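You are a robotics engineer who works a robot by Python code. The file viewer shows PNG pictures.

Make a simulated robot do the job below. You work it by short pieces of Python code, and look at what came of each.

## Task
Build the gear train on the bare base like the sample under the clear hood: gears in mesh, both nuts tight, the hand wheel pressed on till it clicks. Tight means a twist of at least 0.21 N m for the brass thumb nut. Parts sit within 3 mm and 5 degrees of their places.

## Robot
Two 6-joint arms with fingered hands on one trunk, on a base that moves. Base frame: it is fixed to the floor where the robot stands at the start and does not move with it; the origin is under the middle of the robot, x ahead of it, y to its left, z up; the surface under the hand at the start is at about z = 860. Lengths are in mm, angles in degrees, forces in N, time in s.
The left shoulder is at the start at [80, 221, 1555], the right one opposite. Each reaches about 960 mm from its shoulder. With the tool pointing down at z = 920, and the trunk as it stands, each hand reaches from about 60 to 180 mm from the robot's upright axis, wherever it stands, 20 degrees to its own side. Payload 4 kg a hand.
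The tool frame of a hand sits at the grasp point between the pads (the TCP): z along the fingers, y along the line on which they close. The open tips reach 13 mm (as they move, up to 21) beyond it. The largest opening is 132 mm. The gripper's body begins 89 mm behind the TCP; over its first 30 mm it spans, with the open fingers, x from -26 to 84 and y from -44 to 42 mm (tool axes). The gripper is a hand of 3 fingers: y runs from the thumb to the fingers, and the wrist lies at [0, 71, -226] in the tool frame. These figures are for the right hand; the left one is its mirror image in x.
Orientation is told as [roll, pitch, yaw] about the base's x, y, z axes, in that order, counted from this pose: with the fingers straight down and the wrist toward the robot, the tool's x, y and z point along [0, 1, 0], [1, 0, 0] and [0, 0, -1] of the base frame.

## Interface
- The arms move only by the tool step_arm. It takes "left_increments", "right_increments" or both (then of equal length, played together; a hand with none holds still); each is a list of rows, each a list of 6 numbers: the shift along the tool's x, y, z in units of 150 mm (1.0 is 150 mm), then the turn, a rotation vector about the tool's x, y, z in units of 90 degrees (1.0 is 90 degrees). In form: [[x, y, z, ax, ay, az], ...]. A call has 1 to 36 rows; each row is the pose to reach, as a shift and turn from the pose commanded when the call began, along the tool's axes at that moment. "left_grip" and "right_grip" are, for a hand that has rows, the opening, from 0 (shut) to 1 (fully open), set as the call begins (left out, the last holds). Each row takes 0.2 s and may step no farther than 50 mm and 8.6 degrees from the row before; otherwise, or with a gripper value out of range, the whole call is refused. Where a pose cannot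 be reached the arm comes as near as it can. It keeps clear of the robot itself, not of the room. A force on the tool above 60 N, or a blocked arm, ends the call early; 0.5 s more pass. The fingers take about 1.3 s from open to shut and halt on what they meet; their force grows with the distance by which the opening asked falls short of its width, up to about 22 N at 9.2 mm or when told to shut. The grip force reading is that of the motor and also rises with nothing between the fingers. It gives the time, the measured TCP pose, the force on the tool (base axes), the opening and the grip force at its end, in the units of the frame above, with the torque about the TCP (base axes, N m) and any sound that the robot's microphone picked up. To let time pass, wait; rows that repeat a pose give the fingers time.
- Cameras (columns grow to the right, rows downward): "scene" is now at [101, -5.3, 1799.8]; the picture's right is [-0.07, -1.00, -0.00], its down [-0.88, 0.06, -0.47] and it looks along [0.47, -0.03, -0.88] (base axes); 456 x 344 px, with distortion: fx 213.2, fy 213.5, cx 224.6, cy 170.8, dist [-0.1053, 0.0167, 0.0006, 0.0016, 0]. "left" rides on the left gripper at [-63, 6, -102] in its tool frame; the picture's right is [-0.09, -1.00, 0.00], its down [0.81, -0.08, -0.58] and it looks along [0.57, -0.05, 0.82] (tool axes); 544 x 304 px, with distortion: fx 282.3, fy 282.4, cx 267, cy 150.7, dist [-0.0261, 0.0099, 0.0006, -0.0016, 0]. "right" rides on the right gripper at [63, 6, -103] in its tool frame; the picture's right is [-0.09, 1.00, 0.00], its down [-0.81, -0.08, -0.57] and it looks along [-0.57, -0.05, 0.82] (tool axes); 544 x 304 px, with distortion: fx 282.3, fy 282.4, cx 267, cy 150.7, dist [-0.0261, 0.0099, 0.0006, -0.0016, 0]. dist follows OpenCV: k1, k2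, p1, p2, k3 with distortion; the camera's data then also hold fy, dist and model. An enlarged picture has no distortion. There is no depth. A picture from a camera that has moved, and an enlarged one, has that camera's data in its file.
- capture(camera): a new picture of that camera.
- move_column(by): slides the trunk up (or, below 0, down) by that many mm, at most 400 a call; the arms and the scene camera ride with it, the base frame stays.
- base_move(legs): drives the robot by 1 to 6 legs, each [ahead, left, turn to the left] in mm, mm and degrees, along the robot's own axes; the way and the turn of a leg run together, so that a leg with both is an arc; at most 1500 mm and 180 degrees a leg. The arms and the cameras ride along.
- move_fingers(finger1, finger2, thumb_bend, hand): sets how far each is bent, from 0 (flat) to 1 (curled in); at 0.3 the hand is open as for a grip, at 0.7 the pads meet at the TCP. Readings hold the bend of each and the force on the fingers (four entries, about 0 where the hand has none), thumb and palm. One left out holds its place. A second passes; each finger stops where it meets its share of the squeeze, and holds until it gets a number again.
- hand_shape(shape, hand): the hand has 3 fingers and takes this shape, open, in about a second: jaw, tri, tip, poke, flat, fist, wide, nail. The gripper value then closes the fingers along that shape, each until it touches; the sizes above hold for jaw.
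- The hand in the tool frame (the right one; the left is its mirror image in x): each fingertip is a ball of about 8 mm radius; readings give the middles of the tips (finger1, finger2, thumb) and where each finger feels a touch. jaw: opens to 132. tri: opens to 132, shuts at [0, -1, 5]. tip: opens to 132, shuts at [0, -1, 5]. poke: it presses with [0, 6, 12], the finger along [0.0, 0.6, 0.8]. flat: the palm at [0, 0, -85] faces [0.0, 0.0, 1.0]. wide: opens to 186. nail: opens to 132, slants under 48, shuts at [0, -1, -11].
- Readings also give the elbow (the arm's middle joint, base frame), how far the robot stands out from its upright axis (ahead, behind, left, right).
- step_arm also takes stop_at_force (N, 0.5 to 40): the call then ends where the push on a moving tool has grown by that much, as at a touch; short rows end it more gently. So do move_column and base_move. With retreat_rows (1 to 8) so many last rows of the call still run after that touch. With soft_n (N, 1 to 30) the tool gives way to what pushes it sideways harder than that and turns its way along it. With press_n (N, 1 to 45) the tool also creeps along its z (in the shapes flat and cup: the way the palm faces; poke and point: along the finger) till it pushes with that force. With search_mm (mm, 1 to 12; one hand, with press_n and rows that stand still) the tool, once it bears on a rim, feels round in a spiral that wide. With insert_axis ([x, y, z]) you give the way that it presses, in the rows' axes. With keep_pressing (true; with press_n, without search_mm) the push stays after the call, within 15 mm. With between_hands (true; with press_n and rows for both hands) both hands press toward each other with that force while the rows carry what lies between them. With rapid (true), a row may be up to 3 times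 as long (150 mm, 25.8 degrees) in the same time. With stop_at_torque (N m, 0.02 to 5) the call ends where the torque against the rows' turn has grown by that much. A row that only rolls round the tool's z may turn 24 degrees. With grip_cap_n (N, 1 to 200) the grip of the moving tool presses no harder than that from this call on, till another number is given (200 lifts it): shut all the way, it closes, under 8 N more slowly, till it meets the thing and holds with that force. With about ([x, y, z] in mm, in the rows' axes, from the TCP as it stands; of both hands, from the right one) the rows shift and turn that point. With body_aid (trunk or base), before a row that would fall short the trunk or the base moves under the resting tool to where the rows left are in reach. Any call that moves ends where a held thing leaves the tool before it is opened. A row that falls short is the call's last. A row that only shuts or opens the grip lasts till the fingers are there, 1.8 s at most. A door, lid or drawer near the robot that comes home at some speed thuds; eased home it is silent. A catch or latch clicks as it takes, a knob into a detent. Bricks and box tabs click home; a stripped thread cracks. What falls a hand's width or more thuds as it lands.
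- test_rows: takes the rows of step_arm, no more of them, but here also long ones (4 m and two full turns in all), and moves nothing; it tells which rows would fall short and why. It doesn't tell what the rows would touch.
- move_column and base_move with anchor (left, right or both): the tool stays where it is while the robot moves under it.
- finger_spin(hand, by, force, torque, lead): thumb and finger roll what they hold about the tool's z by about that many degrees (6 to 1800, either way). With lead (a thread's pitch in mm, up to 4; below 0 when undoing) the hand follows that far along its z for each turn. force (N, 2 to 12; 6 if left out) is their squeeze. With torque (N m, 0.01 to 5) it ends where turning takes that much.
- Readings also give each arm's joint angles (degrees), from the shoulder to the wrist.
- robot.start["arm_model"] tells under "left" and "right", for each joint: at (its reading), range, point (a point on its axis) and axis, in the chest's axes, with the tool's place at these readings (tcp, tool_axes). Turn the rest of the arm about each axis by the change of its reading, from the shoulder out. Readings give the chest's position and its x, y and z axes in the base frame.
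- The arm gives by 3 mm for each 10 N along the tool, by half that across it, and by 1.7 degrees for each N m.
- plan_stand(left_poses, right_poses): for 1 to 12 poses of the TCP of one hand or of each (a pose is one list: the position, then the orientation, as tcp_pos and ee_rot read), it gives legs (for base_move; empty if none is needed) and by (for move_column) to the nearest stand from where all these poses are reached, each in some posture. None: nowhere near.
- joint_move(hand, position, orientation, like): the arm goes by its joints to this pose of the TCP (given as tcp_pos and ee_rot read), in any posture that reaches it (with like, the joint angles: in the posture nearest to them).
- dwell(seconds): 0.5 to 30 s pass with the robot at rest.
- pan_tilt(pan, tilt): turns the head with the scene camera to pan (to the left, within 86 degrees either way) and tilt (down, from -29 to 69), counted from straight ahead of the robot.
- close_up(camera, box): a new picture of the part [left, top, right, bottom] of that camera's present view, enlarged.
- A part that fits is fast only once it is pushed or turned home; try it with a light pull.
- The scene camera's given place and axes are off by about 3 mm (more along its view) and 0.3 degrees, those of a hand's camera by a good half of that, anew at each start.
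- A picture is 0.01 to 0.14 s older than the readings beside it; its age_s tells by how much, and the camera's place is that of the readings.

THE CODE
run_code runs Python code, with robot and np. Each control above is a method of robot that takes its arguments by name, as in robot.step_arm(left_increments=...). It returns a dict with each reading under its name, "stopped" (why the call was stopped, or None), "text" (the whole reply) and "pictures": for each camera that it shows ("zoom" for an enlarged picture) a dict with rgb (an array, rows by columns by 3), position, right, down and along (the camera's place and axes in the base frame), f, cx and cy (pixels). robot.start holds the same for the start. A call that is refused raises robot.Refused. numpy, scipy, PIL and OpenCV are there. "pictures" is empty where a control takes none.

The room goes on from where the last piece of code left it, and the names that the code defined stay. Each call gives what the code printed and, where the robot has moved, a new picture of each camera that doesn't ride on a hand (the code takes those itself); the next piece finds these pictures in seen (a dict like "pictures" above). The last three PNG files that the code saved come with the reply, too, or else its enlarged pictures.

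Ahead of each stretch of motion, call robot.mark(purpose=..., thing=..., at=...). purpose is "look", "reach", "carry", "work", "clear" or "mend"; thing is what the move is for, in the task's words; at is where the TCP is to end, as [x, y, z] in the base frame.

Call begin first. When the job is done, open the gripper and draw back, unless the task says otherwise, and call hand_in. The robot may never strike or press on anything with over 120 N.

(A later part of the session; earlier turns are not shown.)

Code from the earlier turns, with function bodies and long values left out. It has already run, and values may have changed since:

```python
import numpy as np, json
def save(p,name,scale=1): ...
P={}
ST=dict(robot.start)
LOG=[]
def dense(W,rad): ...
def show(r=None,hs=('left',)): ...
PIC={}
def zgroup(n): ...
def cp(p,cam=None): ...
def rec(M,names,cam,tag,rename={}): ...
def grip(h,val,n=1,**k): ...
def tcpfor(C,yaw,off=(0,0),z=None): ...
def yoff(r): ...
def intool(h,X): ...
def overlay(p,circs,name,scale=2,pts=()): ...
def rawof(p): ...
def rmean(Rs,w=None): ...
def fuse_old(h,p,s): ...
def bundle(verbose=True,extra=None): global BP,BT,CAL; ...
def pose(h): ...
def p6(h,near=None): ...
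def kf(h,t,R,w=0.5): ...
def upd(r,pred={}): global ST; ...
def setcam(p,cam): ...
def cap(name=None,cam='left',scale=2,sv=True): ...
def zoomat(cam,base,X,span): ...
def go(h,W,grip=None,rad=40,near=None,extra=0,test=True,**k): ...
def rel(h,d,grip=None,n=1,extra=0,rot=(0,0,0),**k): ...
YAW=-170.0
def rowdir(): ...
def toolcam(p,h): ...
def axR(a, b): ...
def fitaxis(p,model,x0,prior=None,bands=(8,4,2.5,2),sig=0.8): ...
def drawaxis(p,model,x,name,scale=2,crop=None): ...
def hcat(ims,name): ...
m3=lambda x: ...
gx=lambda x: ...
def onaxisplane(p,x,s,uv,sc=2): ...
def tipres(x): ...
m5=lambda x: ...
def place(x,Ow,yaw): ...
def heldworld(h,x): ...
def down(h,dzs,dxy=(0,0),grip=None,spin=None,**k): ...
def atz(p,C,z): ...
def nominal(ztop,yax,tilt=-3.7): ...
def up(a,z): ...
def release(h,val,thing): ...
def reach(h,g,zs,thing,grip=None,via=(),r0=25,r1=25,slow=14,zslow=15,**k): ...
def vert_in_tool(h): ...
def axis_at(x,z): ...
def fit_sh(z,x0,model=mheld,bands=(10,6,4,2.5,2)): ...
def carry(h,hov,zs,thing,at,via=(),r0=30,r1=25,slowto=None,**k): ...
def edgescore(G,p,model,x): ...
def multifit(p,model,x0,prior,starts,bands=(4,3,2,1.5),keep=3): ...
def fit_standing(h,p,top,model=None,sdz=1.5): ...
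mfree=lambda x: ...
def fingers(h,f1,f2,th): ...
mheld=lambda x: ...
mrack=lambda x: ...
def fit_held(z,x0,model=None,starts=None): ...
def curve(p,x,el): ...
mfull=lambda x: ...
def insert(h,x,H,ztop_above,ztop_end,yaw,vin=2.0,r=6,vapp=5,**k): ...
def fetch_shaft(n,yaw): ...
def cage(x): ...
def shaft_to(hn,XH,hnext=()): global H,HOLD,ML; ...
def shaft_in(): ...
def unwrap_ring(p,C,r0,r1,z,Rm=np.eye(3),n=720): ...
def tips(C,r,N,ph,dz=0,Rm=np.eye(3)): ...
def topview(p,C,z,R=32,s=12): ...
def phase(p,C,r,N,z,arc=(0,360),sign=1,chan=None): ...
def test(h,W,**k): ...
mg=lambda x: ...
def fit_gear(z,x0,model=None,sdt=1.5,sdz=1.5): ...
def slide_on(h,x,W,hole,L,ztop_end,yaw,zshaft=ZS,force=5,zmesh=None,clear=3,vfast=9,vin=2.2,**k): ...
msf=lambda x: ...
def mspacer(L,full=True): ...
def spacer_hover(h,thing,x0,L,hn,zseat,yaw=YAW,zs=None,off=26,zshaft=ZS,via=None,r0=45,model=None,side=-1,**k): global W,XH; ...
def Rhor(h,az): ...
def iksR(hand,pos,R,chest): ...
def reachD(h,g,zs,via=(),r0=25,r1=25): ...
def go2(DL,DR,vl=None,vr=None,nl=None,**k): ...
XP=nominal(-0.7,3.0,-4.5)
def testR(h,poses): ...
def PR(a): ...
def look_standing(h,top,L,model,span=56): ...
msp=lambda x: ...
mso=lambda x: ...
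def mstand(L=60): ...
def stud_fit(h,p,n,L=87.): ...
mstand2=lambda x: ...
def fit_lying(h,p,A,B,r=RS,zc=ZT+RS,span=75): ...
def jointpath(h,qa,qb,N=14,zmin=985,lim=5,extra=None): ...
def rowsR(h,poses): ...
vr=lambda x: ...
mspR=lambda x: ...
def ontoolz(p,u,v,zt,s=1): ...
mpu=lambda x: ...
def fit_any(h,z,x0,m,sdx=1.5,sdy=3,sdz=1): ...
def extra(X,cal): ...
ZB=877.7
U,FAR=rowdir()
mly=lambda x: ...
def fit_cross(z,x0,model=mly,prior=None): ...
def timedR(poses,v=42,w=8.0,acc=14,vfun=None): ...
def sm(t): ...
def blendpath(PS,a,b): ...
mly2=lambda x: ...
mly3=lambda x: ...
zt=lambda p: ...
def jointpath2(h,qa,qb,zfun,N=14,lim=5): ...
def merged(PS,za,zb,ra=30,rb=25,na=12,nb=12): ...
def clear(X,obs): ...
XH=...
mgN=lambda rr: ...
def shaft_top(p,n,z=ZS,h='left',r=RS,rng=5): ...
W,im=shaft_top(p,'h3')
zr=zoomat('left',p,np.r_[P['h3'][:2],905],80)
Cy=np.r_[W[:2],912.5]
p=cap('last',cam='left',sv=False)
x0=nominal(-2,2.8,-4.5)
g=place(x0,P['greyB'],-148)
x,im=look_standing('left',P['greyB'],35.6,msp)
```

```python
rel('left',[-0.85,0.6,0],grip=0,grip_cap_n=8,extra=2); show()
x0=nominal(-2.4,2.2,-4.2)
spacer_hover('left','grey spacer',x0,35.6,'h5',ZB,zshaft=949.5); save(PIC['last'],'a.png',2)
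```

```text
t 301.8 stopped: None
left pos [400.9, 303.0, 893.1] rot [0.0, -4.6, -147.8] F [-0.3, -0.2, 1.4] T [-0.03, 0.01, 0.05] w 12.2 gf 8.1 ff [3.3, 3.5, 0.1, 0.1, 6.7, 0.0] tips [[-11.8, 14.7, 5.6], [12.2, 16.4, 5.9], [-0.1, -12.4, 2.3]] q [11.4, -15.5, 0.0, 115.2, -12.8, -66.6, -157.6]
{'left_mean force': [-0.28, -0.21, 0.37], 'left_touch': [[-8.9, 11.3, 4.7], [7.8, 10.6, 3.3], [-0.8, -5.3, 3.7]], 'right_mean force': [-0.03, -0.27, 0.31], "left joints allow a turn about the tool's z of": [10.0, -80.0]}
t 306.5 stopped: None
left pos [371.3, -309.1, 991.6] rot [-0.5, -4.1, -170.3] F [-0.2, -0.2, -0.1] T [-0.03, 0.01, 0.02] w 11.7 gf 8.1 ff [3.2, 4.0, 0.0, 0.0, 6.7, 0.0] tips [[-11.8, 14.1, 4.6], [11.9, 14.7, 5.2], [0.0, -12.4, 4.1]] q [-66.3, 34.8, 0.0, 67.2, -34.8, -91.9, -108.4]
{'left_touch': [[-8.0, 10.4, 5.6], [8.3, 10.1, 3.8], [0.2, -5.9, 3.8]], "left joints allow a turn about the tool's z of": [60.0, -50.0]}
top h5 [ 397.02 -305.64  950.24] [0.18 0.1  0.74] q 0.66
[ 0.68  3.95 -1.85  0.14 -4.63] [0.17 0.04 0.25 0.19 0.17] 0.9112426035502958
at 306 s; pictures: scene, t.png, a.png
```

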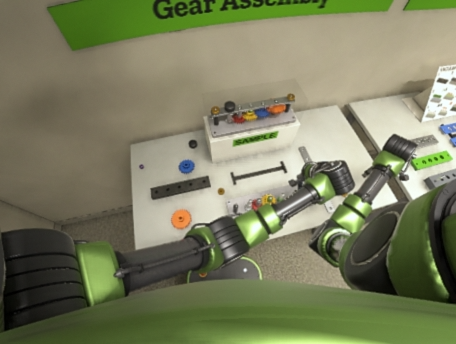

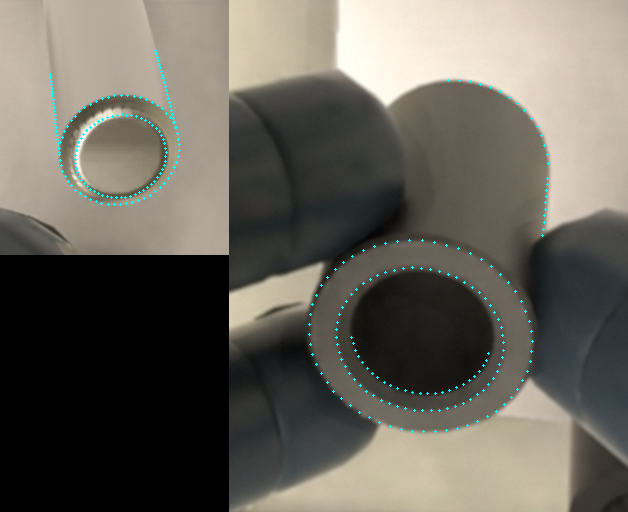

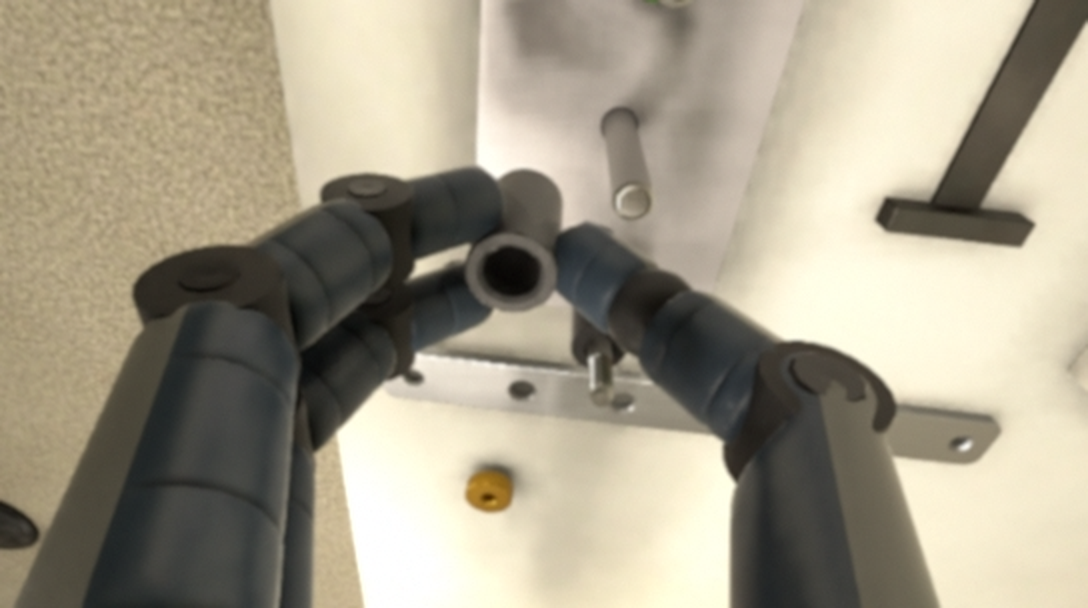

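```python
r=slide_on('left',XH,W,P['h5'],35.6,ZB+35.6-0.7,YAW,zshaft=950,force=5); show()
print('top now',heldworld('left',XH)[0])
p=cap('last',cam='left',sv=False); save(p,'a.png',2)
```

```text
t 312.1 stopped: None
left pos [401.1, -304.5, 912.1] rot [0.1, -4.3, -170.3] F [-0.7, 0.1, 0.5] T [0.02, 0.0, 0.04] w 11.3 gf 8.5 ff [4.6, 4.0, 0.0, 0.0, 7.1, 0.0] tips [[-11.9, 13.7, 3.6], [11.9, 14.7, 5.2], [0.0, -12.4, 4.1]] q [-63.4, 36.8, 0.0, 50.4, -34.9, -77.6, -101.9]
{'left_touch': [[-6.7, 9.0, 3.3], [7.8, 9.9, 3.8], [0.0, -5.8, 4.4]], "left joints allow a turn about the tool's z of": [60.0, -30.0]}
top now [ 397.22 -305.75  913.47]
at 312 s; pictures: scene, a.png
```

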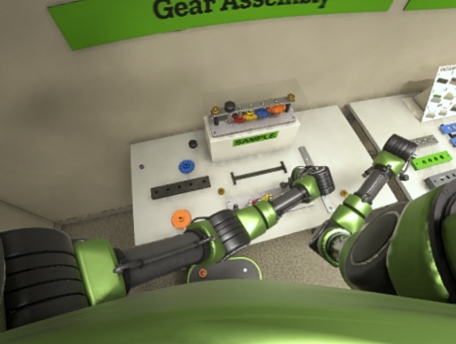

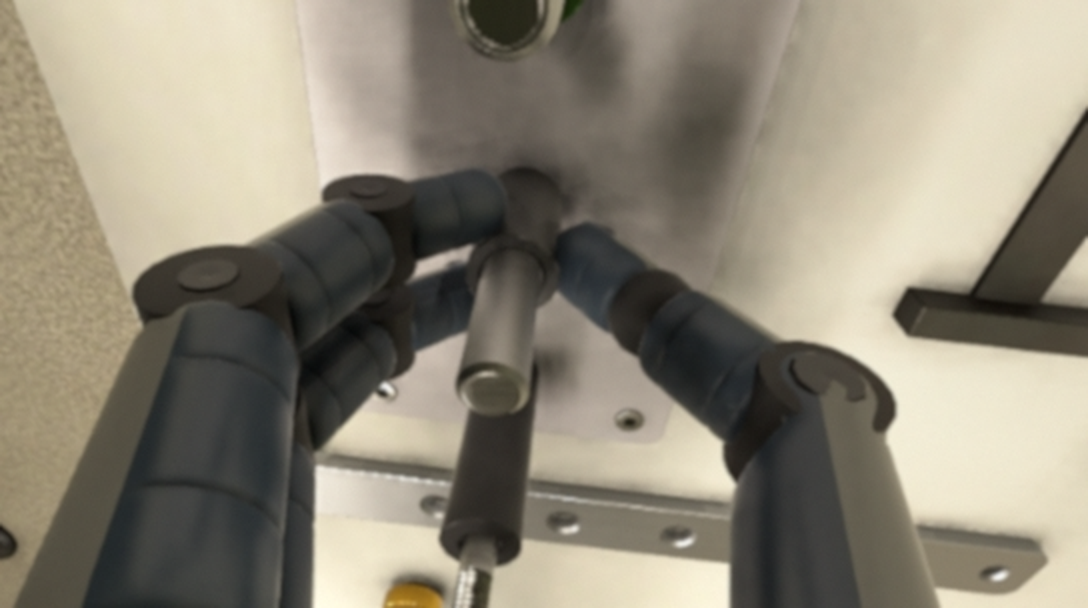

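```python
release('left',0.24,'grey spacer')
g=tcpfor(P['blue'],-146.7,(0.2,1.2),887.5)
reach('left',g,(1000,935),'blue gear',grip=0.38,via=[[470,40,1000,0,0,-153]],r0=25); show()
p=cap('last',cam='left',sv=False); t,R=pose('left'); z=zoomat('left',p,t+R@[-4,0,8],76)
mgb=mgN(31.68)
a_,b_=vert_in_tool('left'); O=intool('left',P['blue'])
x,sd,q=fit_gear(z,np.r_[O,a_,b_],mgb,sdt=.2,sdz=1); print(x,sd,q,O)
pz=toolcam(z,'left'); print('pinion',[np.round(phase(pz,x,r,12,x[2]+0.8,arc=(110,250)),1) for r in(13,14,15)])
drawaxis(pz,mgb,x,'t.png',2); save(p,'a.png',2)
```

```text
t 317.4 stopped: None
left pos [578.9, 140.5, 887.1] rot [0.1, -0.5, -146.6] F [0.2, 0.8, 2.8] T [0.02, 0.01, -0.02] w 49.3 gf 0.1 ff [0.3, 1.2, 0.1, 0.1, 1.3, 0.0] tips [[-12.1, 32.8, 4.9], [12.3, 33.2, 6.1], [-0.2, -34.6, 3.3]] q [-14.8, 11.5, 0.0, 84.5, -30.3, -70.0, -127.8]
{'left_touch': [None, [12.3, 33.3, 15.0], [-0.3, -37.0, 14.0]], "left joints allow a turn about the tool's z of": [30.0, -80.0]}
[ 2.41 -0.62  3.33 -0.13 -0.41] [0.16 0.05 0.28 0.19 0.2 ] 0.8827160493827161 [ 2.82 -0.6   3.21]
pinion [array([15.2, 33.9]), array([15.3, 34.8]), array([15.4, 33.3])]
at 317 s; pictures: scene, t.png, a.png
```

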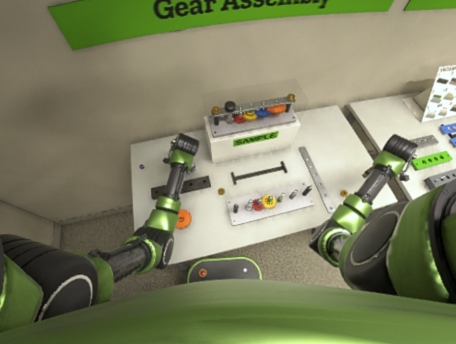

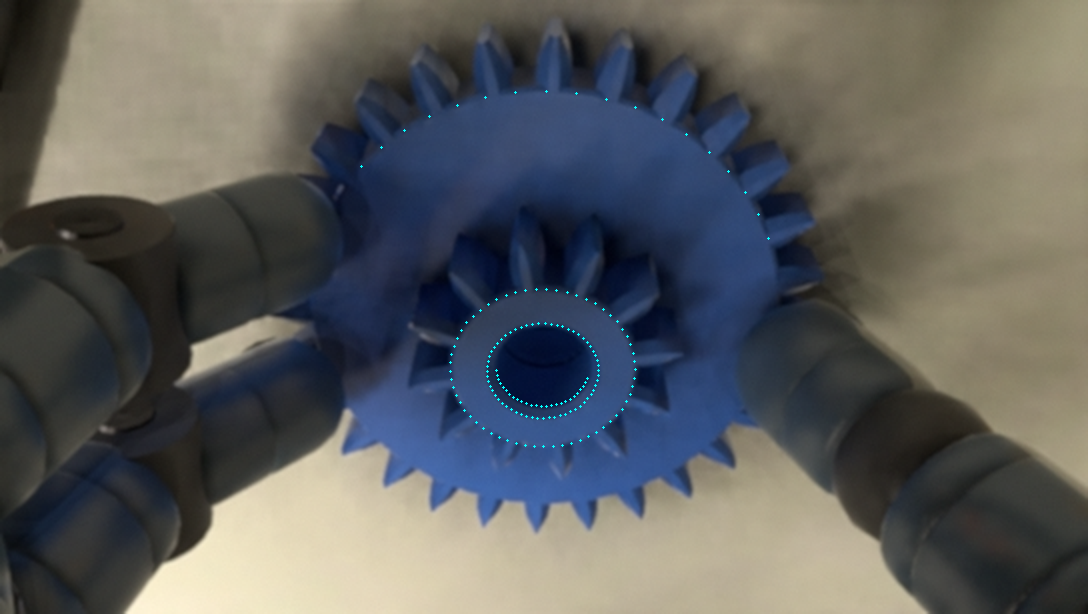

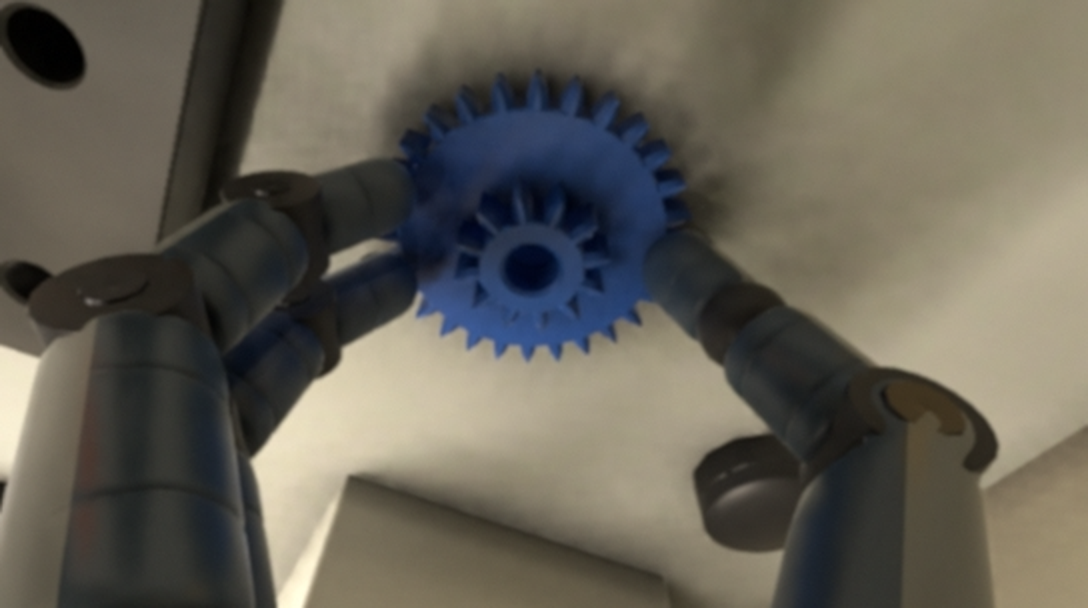

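```python
rel('left',[2.2,-1.9,-0.7],grip=0,grip_cap_n=10,extra=2); show()
robot.mark(purpose='carry',thing='blue gear',at=[387.,-251.,928.])
down('left',[-2,-6,-12]); show()
p=cap('last',cam='left',sv=False); t,R=pose('left'); z=zoomat('left',p,t+R@[-4,0,8],76)
XG,sd,q=fit_gear(z,np.array([0.2,1.5,3.5,0,0]),mgb,sdt=3,sdz=1.5); print(XG,sd,q)
drawaxis(toolcam(z,'left'),mgb,XG,'t.png',2)
```

```text
t 318.6 stopped: None
left pos [582.3, 139.3, 887.2] rot [0.1, -0.5, -146.6] F [-1.0, 0.3, 2.8] T [0.03, -0.03, 0.01] w 34.6 gf 7.3 ff [1.8, 0.0, 0.0, 0.1, 1.3, 0.0] tips [[-12.0, 20.6, 6.0], [11.4, 27.2, 6.1], [0.3, -28.3, 3.3]] q [-14.8, 11.9, 0.0, 84.0, -30.3, -69.9, -127.7]
{'left_mean force': [-0.31, 0.33, 2.23], 'left_touch': [[-9.8, 19.0, 12.7], None, [-0.6, -30.2, 15.1]], 'right_mean force': [-0.1, -0.11, 0.05], "left joints allow a turn about the tool's z of": [30.0, -80.0]}
t 319.9 stopped: None
left pos [583.4, 138.3, 899.0] rot [0.1, -0.5, -146.6] F [0.2, 0.5, -0.8] T [-0.01, -0.02, 0.01] w 27.8 gf 10.2 ff [4.8, 1.5, 0.1, 0.0, 6.4, 0.0] tips [[-12.2, 19.9, 5.0], [11.9, 20.8, 4.0], [-0.1, -22.0, 3.0]] q [-14.9, 11.9, 0.0, 85.9, -29.9, -71.5, -128.7]
{'left_touch': [[-10.5, 15.4, 4.9], [10.3, 14.9, 4.6], [-0.9, -16.1, 4.5]], "left joints allow a turn about the tool's z of": [30.0, -80.0]}
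[ 0.38  0.78  3.09 -1.73 -0.36] [0.17 0.05 0.3  0.65 0.9 ] 0.9197530864197531
at 320 s; pictures: scene, t.png
```

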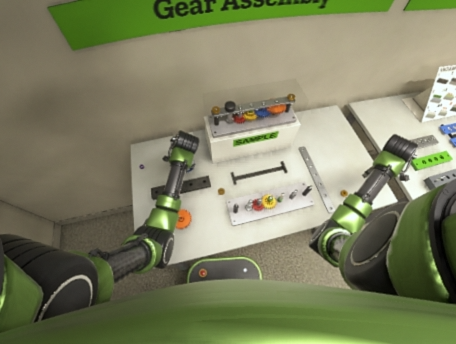

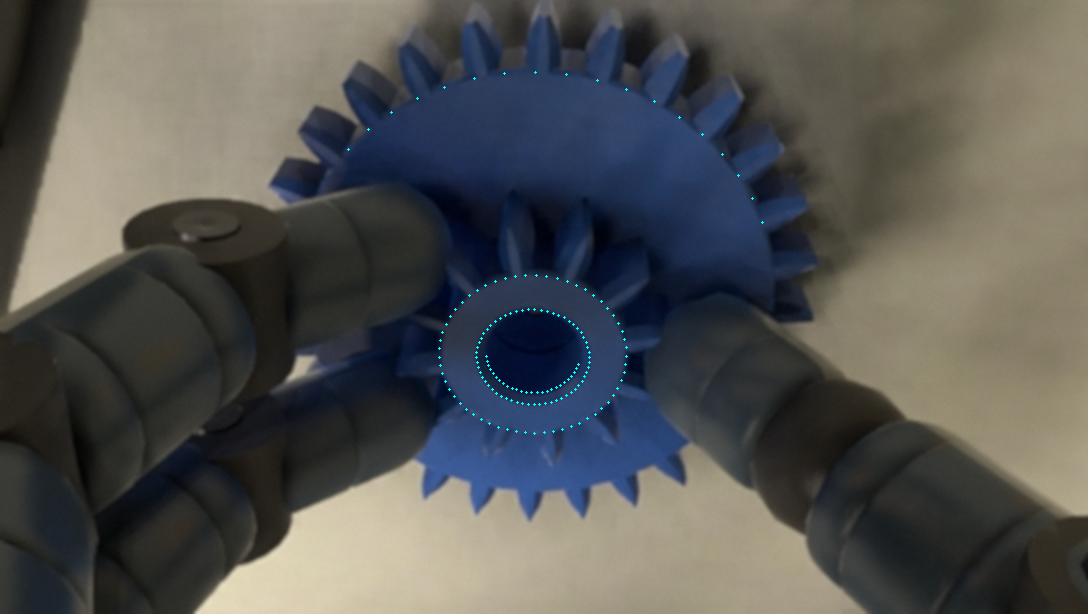

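```python
pz=toolcam(z,'left')
ps=[phase(pz,XG,r,28,XG[2]+11.42+dz,arc=(140,235),chan=(-1,0,1)) for r,dz in((33,0.3),(34,0.6),(35,1),(36,1.4))]; print(np.round(ps,1))
psi=np.mean([a for a,b in ps]); pB=360/28; yaw=(6.57+psi-90+170)%pB-170; print(yaw)
hov=place(XG,np.r_[P['h4'][:2],950+23.2+9]-50*FAR,yaw)
v=up(hov,1003); v[:3]+=-40*U+10*FAR
carry('left',hov,1003,'blue gear',place(XG,np.r_[P['h4'][:2],924.5],yaw),via=[v],r0=45,r1=18,acc=10); show()
p=cap('last',cam='left',sv=False); save(p,'a.png',2)
W,im=shaft_top(p,'h4',z=949.7); t,R=pose('left'); z=zoomat('left',p,t+R@[-4,2,10],80)
XG,sd,q=fit_gear(z,XG,mgb,sdt=1.5,sdz=1.0); print(XG,sd,q); pz=toolcam(z,'left')
ps=[phase(pz,XG,r,28,XG[2]+11.42+dz,arc=(140,235),chan=(-1,0,1)) for r,dz in((33,0.3),(34,0.6),(35,1),(36,1.4))]; print(np.round(ps,1))
print('pinion psi',[np.round(phase(pz,XG,r,12,XG[2]+0.8,arc=(120,250)),1) for r in(13,14,15)])
zr=zoomat('left',p,np.r_[P['h3'][:2],905],70); Cy=np.r_[P['h3'][:2],912.5]
print('yellow pinion',[np.round(phase(zr,Cy,r,12,911.7,arc=(110,280)),1) for r in(13,14,15)])
hcat([im,drawaxis(pz,mgb,XG,None,1),topview(zr,Cy,911.7,R=36,s=8)],'t.png')
```

```text
[[ 9.  10.4]
 [ 9.  11. ]
 [ 9.1 12.2]
 [ 9.1 12.7]]
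-164.3947542209012
t 324.0 stopped: None
left pos [339.1, -258.8, 981.9] rot [1.5, -0.1, -164.3] F [-0.7, -0.7, -0.1] T [-0.02, 0.02, 0.0] w 26.3 gf 7.6 ff [4.8, 1.6, 0.0, 0.0, 6.5, 0.0] tips [[-12.0, 18.9, 4.9], [12.4, 19.9, 3.3], [-0.3, -22.6, 3.6]] q [-69.0, 24.0, 0.0, 82.6, -40.1, -98.1, -103.6]
{'left_touch': [[-9.9, 13.7, 5.1], [10.0, 14.2, 4.1], [-0.8, -17.7, 3.9]], "left joints allow a turn about the tool's z of": [70.0, -30.0]}
top h4 [ 386.58 -251.7   950.08] [-0.75 -0.39  0.38] q 0.61
[ 0.34  0.02  3.35 -1.19 -0.38] [0.17 0.05 0.3  0.61 0.81] 0.8518518518518519
[[ 9.1 12.5]
 [ 9.1 14.9]
 [ 9.2 16.3]
 [ 9.2 14.8]]
pinion psi [array([15.6, 57.9]), array([15.7, 57. ]), array([15.5, 49.9])]
yellow pinion [array([ 5.4, 12.4]), array([ 3.1, 10.8]), array([ 2.7, 10. ])]
at 324 s; pictures: scene, a.png, t.png
```

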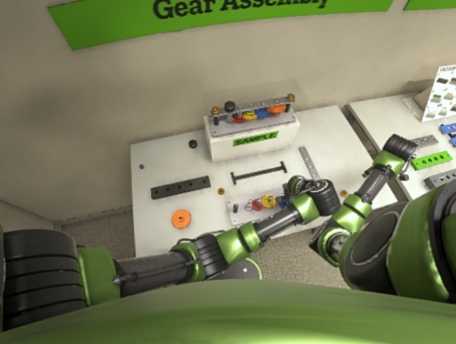

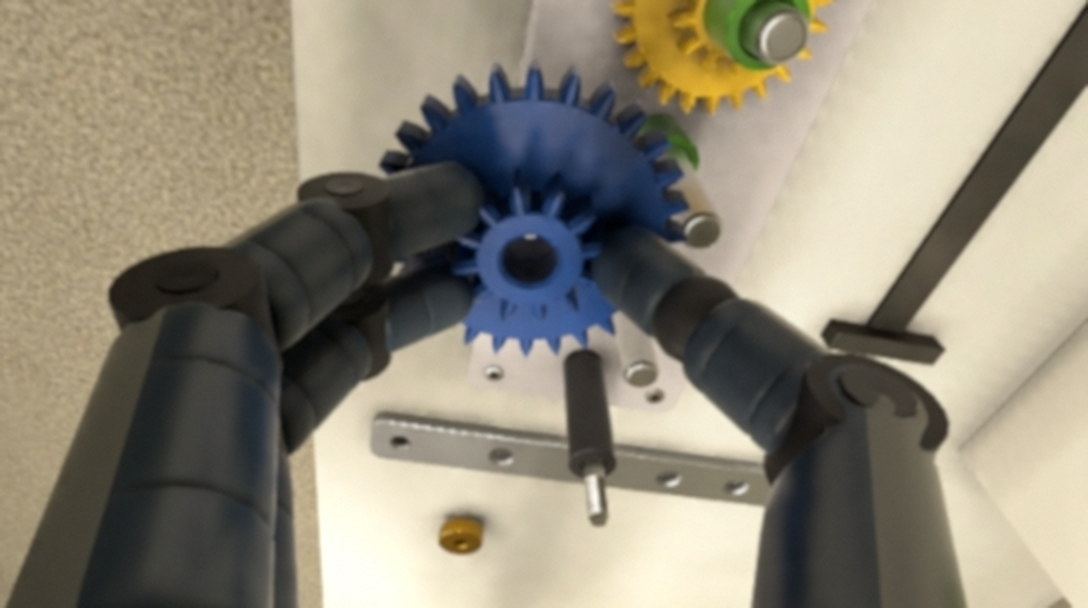

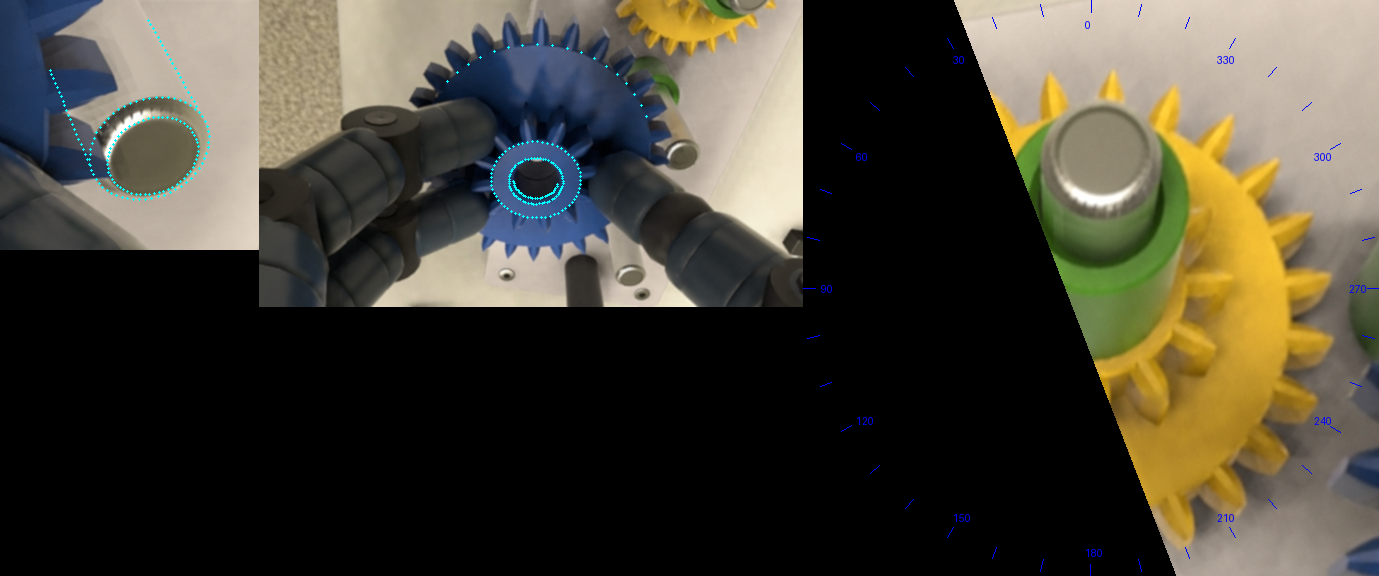

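```python
r=slide_on('left',XG,W,P['h4'],23.2,924.5-0.7,-164.3,zshaft=950,force=4,zmesh=939); show()
print('top now',heldworld('left',XG)[0])
p=cap('last',cam='left',sv=False); save(p,'a.png',2)
```

```text
t 329.7 stopped: None
left pos [387.5, -251.3, 929.2] rot [1.3, -0.2, -164.3] F [0.0, 0.1, 3.0] T [0.03, 0.06, -0.01] w 26.9 gf 7.8 ff [7.2, 1.6, 0.0, 0.1, 7.3, 0.1] tips [[-12.0, 18.9, 4.9], [12.4, 19.9, 3.3], [0.0, -21.8, 4.5]] q [-63.9, 25.4, 0.0, 71.4, -38.8, -87.5, -101.4]
{'left_touch': [[-11.1, 14.7, 8.2], [9.4, 13.7, 4.0], [-1.3, -16.9, 4.4]], "left joints allow a turn about the tool's z of": [60.0, -60.0]}
top now [ 387.28 -251.61  924.84]
at 330 s; pictures: scene, a.png
```

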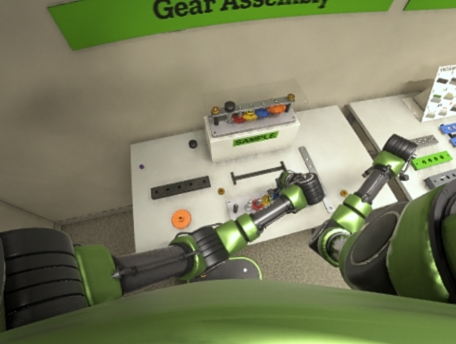

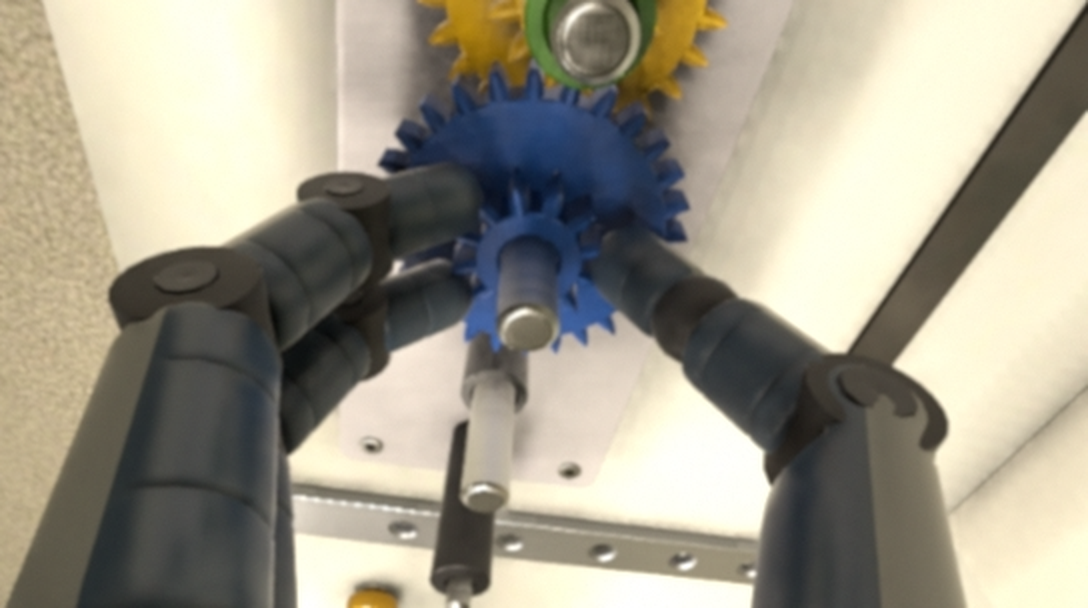

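```python
print(XP); P['purpleL']=np.array([596.4,351.6,871.9])
release('left',0.36,'blue gear')
g=tcpfor(P['purpleL'],-146,(0,2.2),879)
reach('left',g,(1000,930),'purple spacer',grip=0.25,via=[[420,-50,1000,0,0,-158]],r0=25); show()
x,im=look_standing('left',P['purpleL'],11.6,msp); im.save('t.png'); save(PIC['last'],'a.png',2)
```

```text
[ 0.    3.41 -0.7   0.   -4.5 ]
STOPPED stopped in row 3 (left hand): the held thing left the tool; the commanded pose is now the measured one
t 332.4 stopped: stopped in row 3 (left hand): the held thing left the tool; the commanded pose is now the measured one
left pos [386.6, -251.0, 935.5] rot [1.2, -0.3, -164.3] F [-0.8, 0.6, 2.2] T [0.01, 0.0, 0.02] w 27.3 gf 5.3 ff [1.0, 0.4, 0.0, 0.0, 1.7, 0.0] tips [[-11.9, 16.7, 2.7], [11.5, 15.9, 2.9], [0.2, -17.2, 1.3]] q [-63.9, 25.3, 0.0, 72.6, -38.8, -88.5, -102.1]
{'left_touch': [[-11.3, 13.0, 8.3], [13.3, 11.7, 8.5], [-0.8, -14.9, 8.7]], "left joints allow a turn about the tool's z of": [60.0, -50.0], 'stopped in row 3 (left hand)': 'the held thing left the tool; the commanded pose is now the measured one'}
left [-528.4  -368.14   50.09   -1.29   -0.31   11.81] [1.48 1.19 0.49 0.12 0.12 0.05] 0.44 [1.6  4.18 0.11]
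Traceback (most recent call last):
  File "code155", line 5, in <module>
    x,im=look_standing('left',P['purpleL'],11.6,msp); im.save('t.png'); save(PIC['last'],'a.png',2)
         ~~~~~~~~~~~~~^^^^^^^^^^^^^^^^^^^^^^^^^^^^^^
  File "code82", line 9, in look_standing
    print(h,x,sd,round(q,2),heldworld(h,x)[0]-top); return x,drawaxis(pg,model,x,None,2,130)
                                                             ~~~~~~~~^^^^^^^^^^^^^^^^^^^^^^^
  File "code29", line 42, in drawaxis
    A=np.array(A); im=im.crop((max(0,A[:,0].min()-crop),max(0,A[:,1].min()-crop),min(im.width,A[:,0].max()+crop),min(im.height,A[:,1].max()+crop)))
                      ~~~~~~~^^^^^^^^^^^^^^^^^^^^^^^^^^^^^^^^^^^^^^^^^^^^^^^^^^^^^^^^^^^^^^^^^^^^^^^^^^^^^^^^^^^^^^^^^^^^^^^^^^^^^^^^^^^^^^^^^^^^^^
ValueError: Coordinate 'right' is less than 'left'
at 332 s; pictures: scene, 669_zoom.png
```

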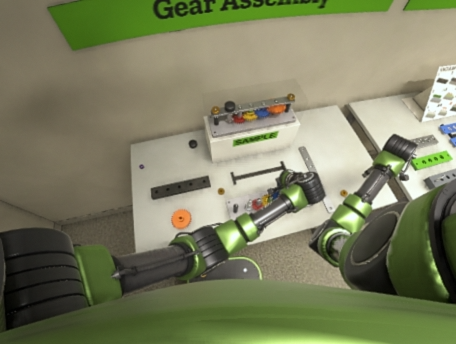

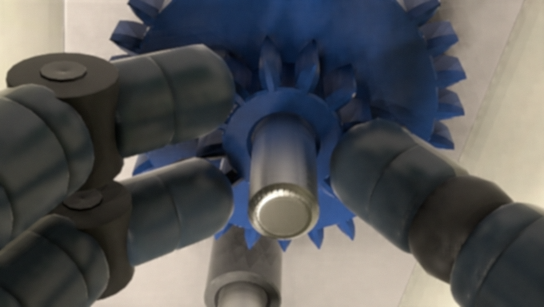

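```python
for l in LOG[-3:]: show(l)
p=cap('last',cam='left',sv=False); save(p,'a.png',2)
t,R=pose('left'); z=zoomat('left',p,t+R@[-4,2,16],80)
x,sd,q=fit_gear(z,np.r_[XG[:2],10.5,XG[3:]],mgb,sdt=1.5,sdz=4); print(x,sd,q,heldworld('left',x)); drawaxis(toolcam(z,'left'),mgb,x,'t.png',2)
```

```text
t 329.7 stopped: None
left pos [387.5, -251.3, 929.2] rot [1.3, -0.2, -164.3] F [0.0, 0.1, 3.0] T [0.03, 0.06, -0.01] w 26.9 gf 7.8 ff [7.2, 1.6, 0.0, 0.1, 7.3, 0.1] tips [[-12.0, 18.9, 4.9], [12.4, 19.9, 3.3], [0.0, -21.8, 4.5]] q [-63.9, 25.4, 0.0, 71.4, -38.8, -87.5, -101.4]
{'left_touch': [[-11.1, 14.7, 8.2], [9.4, 13.7, 4.0], [-1.3, -16.9, 4.4]], "left joints allow a turn about the tool's z of": [60.0, -60.0]}
t 331.3 stopped: None
left pos [388.1, -250.6, 927.3] rot [1.3, -0.2, -164.3] F [4.1, 1.3, 1.1] T [0.02, -0.1, -0.01] w 44.3 gf 0.0 ff [0.1, 0.5, 0.0, 0.1, 4.3, 0.1] tips [[-12.1, 27.9, 4.3], [12.4, 24.3, 4.0], [0.0, -31.0, 2.7]] q [-63.8, 25.4, 0.0, 71.2, -38.9, -87.4, -101.3]
{'left_mean force': [0.21, 0.19, 2.06], 'left_touch': [None, [10.3, 17.7, 4.1], [-1.2, -32.5, 13.4]], 'right_mean force': [-0.02, -0.07, 0.02], "left joints allow a turn about the tool's z of": [60.0, -60.0]}
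t 332.4 stopped: stopped in row 3 (left hand): the held thing left the tool; the commanded pose is now the measured one
left pos [386.6, -251.0, 935.5] rot [1.2, -0.3, -164.3] F [-0.8, 0.6, 2.2] T [0.01, 0.0, 0.02] w 27.3 gf 5.3 ff [1.0, 0.4, 0.0, 0.0, 1.7, 0.0] tips [[-11.9, 16.7, 2.7], [11.5, 15.9, 2.9], [0.2, -17.2, 1.3]] q [-63.9, 25.3, 0.0, 72.6, -38.8, -88.5, -102.1]
{'left_touch': [[-11.3, 13.0, 8.3], [13.3, 11.7, 8.5], [-0.8, -14.9, 8.7]], "left joints allow a turn about the tool's z of": [60.0, -50.0], 'stopped in row 3 (left hand)': 'the held thing left the tool; the commanded pose is now the measured one'}
[ 0.59 -0.22  9.45 -1.21 -0.71] [0.16 0.06 0.32 0.64 0.8 ] 0.7839506172839507 (array([ 387.26, -252.14,  925.56]), array([ 0.01,  0.  , -1.  ]))
at 332 s; pictures: a.png, t.png
```

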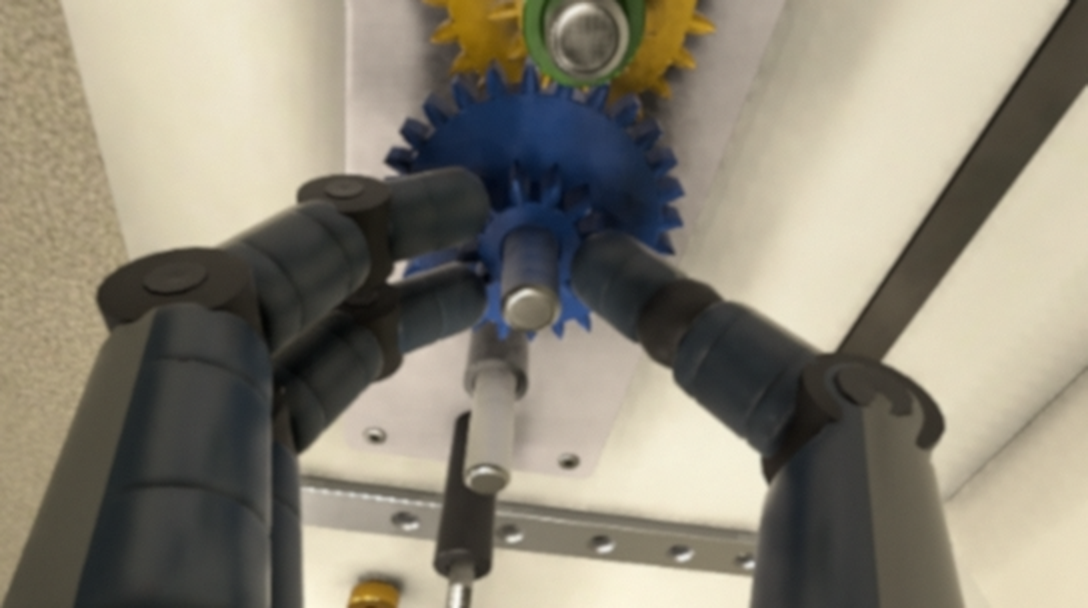

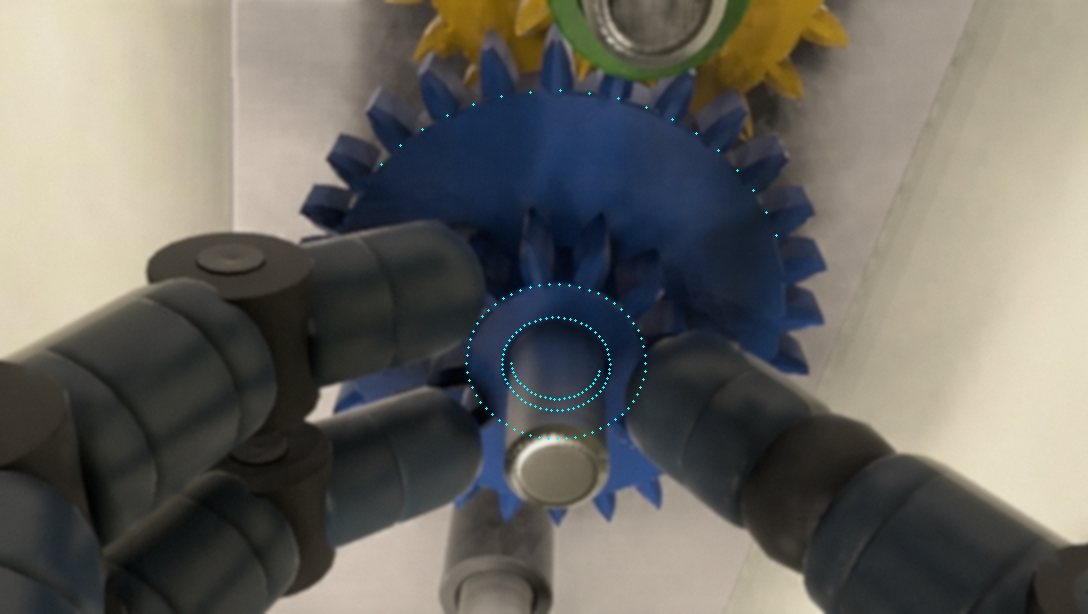

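```python
reach('left',g,(1000,930),'purple spacer',grip=0.31,via=[[420,-50,1000,0,0,-158]],r0=25); show()
if not ST['stopped']:
    x,im=look_standing('left',P['purpleL'],11.6,msp); im.save('t.png'); save(PIC['last'],'a.png',2)
```

```text
t 337.4 stopped: None
left pos [598.4, 354.0, 878.5] rot [0.0, 0.0, -145.8] F [-0.1, 0.2, -0.5] T [-0.03, 0.02, -0.01] w 39.6 gf 0.1 ff [0.0, 0.0, 0.1, 0.0, 0.0, 0.0] tips [[-11.7, 28.8, 4.5], [12.0, 28.5, 4.9], [0.3, -28.8, 4.3]] q [11.6, 13.3, 0.0, 80.7, -17.0, -57.5, -153.0]
{"left joints allow a turn about the tool's z of": [10.0, -330.0]}
left [-1.29  1.81  5.75 -0.1  -0.05 11.54] [0.22 0.04 0.34 0.19 0.19 0.3 ] 0.81 [-0.24  1.86  0.76]
at 337 s; pictures: scene, t.png, a.png
```

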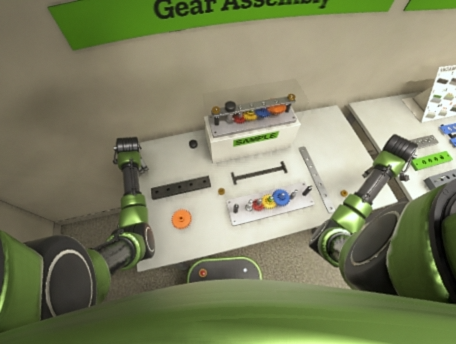

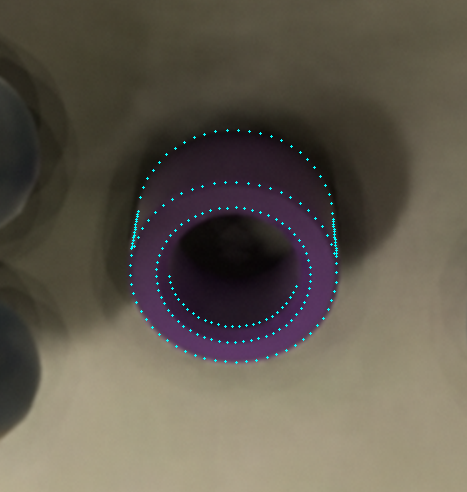

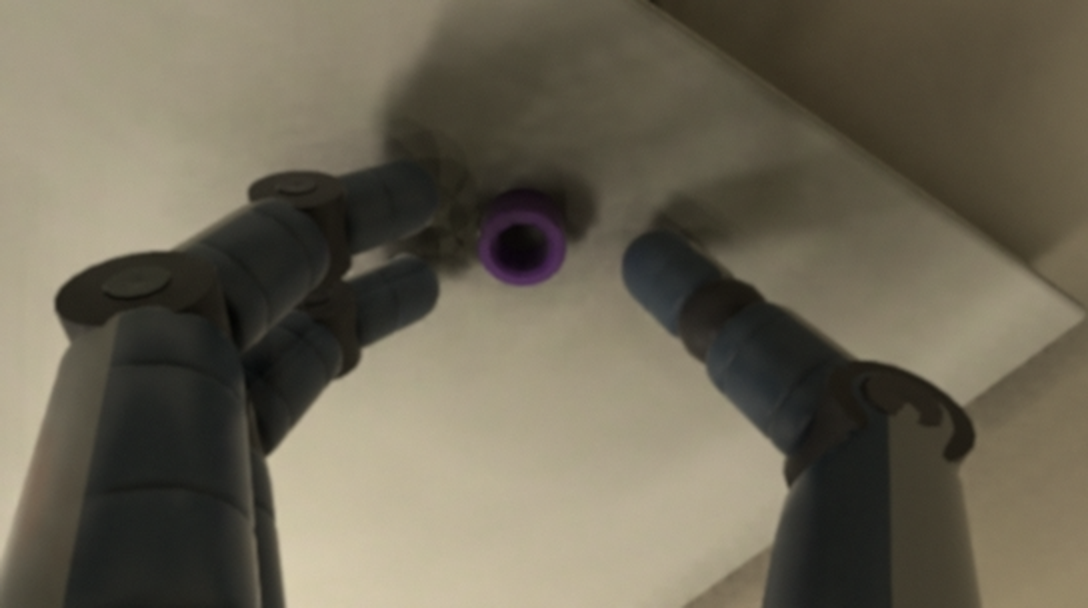

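```python
rel('left',[-1.2,-0.2,2.5],grip=0,grip_cap_n=6,extra=6); show()
robot.mark(purpose='carry',thing='purple spacer',at=[387.,-251.,939.])
down('left',[-2,-6,-12]); show()
p=cap('last',cam='left',sv=False); t,R=pose('left'); z=zoomat('left',p,t+R@[0,2,8],50)
m=mspacer(11.6); XH,sd,q=fit_any('left',z,np.array([0,2,3.3,0,0]),m,sdx=3,sdy=4,sdz=1.5); print(XH,sd,q); drawaxis(toolcam(z,'left'),m,XH,'t.png',2)
```

```text
t 339.1 stopped: None
left pos [597.7, 355.0, 875.4] rot [0.0, 0.0, -145.8] F [-0.2, 0.9, 0.2] T [-0.01, 0.01, 0.02] w 10.6 gf 5.9 ff [3.3, 3.2, 0.1, 0.0, 6.3, 0.0] tips [[-11.6, 14.0, 4.3], [11.1, 14.6, 5.0], [1.0, -13.1, 3.3]] q [11.8, 13.4, 0.0, 80.1, -16.9, -56.9, -153.1]
{'left_mean force': [0.23, -0.08, 0.29], 'left_touch': [[-5.9, 10.2, 4.6], [7.3, 9.8, 5.1], [-1.5, -6.1, 4.1]], 'right_mean force': [0.09, -0.32, 0.04], "left joints allow a turn about the tool's z of": [10.0, -330.0]}
t 340.7 stopped: None
left pos [598.0, 354.7, 886.0] rot [0.0, 0.0, -145.8] F [0.6, -0.6, -0.1] T [-0.01, 0.01, -0.03] w 10.5 gf 6.0 ff [3.7, 3.2, 0.0, 0.0, 6.5, 0.0] tips [[-11.6, 14.0, 4.3], [11.1, 14.6, 5.0], [1.0, -13.1, 3.3]] q [11.7, 13.3, 0.0, 82.1, -16.6, -58.7, -153.7]
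{'left_touch': [[-6.9, 10.0, 4.9], [7.1, 10.1, 5.7], [-1.2, -5.5, 4.5]], "left joints allow a turn about the tool's z of": [10.0, -120.0]}
[-0.62  3.47  2.25 -3.07 -3.01] [0.17 0.04 0.3  0.42 0.55] 0.8284023668639053
at 341 s; pictures: scene, t.png
```

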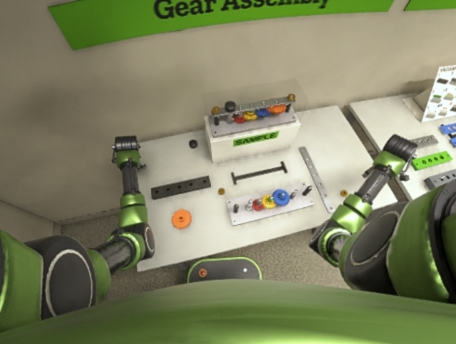

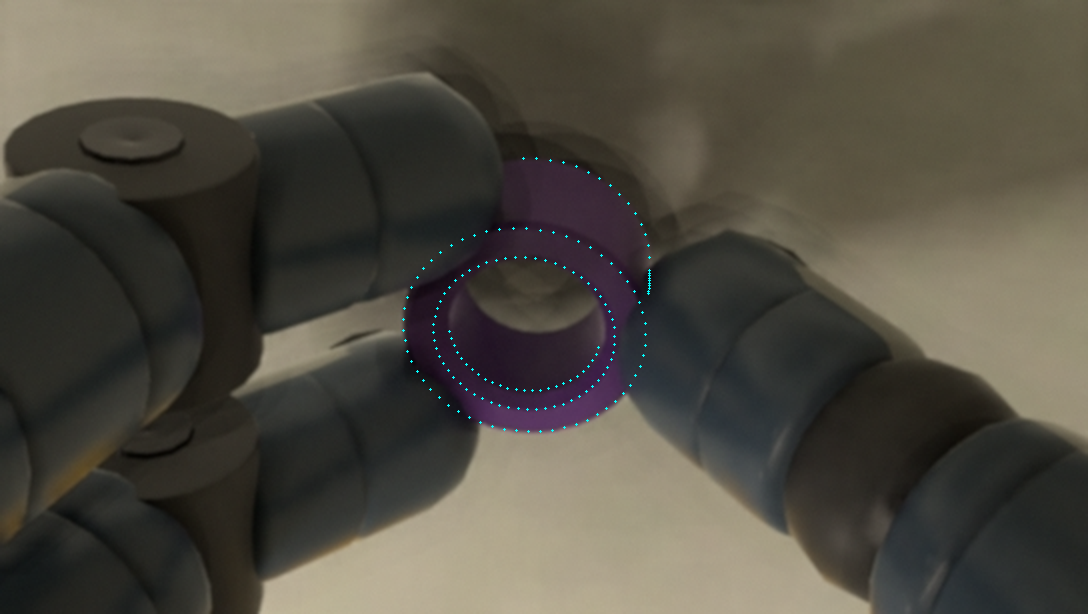

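```python
x0=XH.copy(); hov=place(x0,np.r_[P['h4'][:2],950+11.6+11]-30*FAR+7*U,YAW)
v=up(hov,988); v[:3]+=-6*FAR-24*U
carry('left',hov,988,'purple spacer',place(x0,np.r_[P['h4'][:2],936.1],YAW),via=[v],r0=45,r1=18); show()
p=cap('last',cam='left',sv=False); save(p,'a.png',2); W,im=shaft_top(p,'h4',z=949.8); t,R=pose('left'); z=zoomat('left',p,t+R@[0,2,8],50)
XH,sd,q=fit_any('left',z,x0,m,sdx=2,sdy=3,sdz=1); print(XH,sd,q); hcat([im,drawaxis(toolcam(z,'left'),m,XH,None,2,80)],'t.png')
zr=zoomat('left',p,np.r_[P['h4'][:2],918],80); Cb=np.r_[W[:2],924.5]
print('blue pinion',[np.round(phase(zr,Cb,r,12,923.7,arc=(-20,200)),1) for r in(13,14,15)]); topview(zr,Cb,923.7,R=42,s=8).save('b.png')
```

```text
t 345.7 stopped: None
left pos [359.1, -262.5, 973.9] rot [3.0, -3.1, -170.5] F [-0.6, -0.4, 1.1] T [0.05, -0.01, -0.04] w 8.0 gf 5.9 ff [3.2, 3.5, 0.0, 0.0, 6.3, 0.0] tips [[-11.6, 14.0, 4.3], [12.0, 14.1, 4.7], [0.0, -13.6, 4.7]] q [-65.5, 23.9, 0.0, 81.9, -34.8, -91.6, -109.2]
{'left_touch': [[-7.2, 9.1, 4.9], [6.9, 9.7, 5.1], [-1.0, -7.2, 4.4]], "left joints allow a turn about the tool's z of": [60.0, -40.0]}
top h4 [ 387.16 -250.26  951.02] [-0.17  1.05  1.22] q 0.82
[-0.1   2.78  3.47 -2.66  0.12] [0.18 0.04 0.31 0.41 0.52] 0.8520710059171598
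blue pinion [array([8.3, 4. ]), array([5.4, 4.3]), array([3., 8.])]
at 346 s; pictures: scene, a.png, t.png, b.png
```

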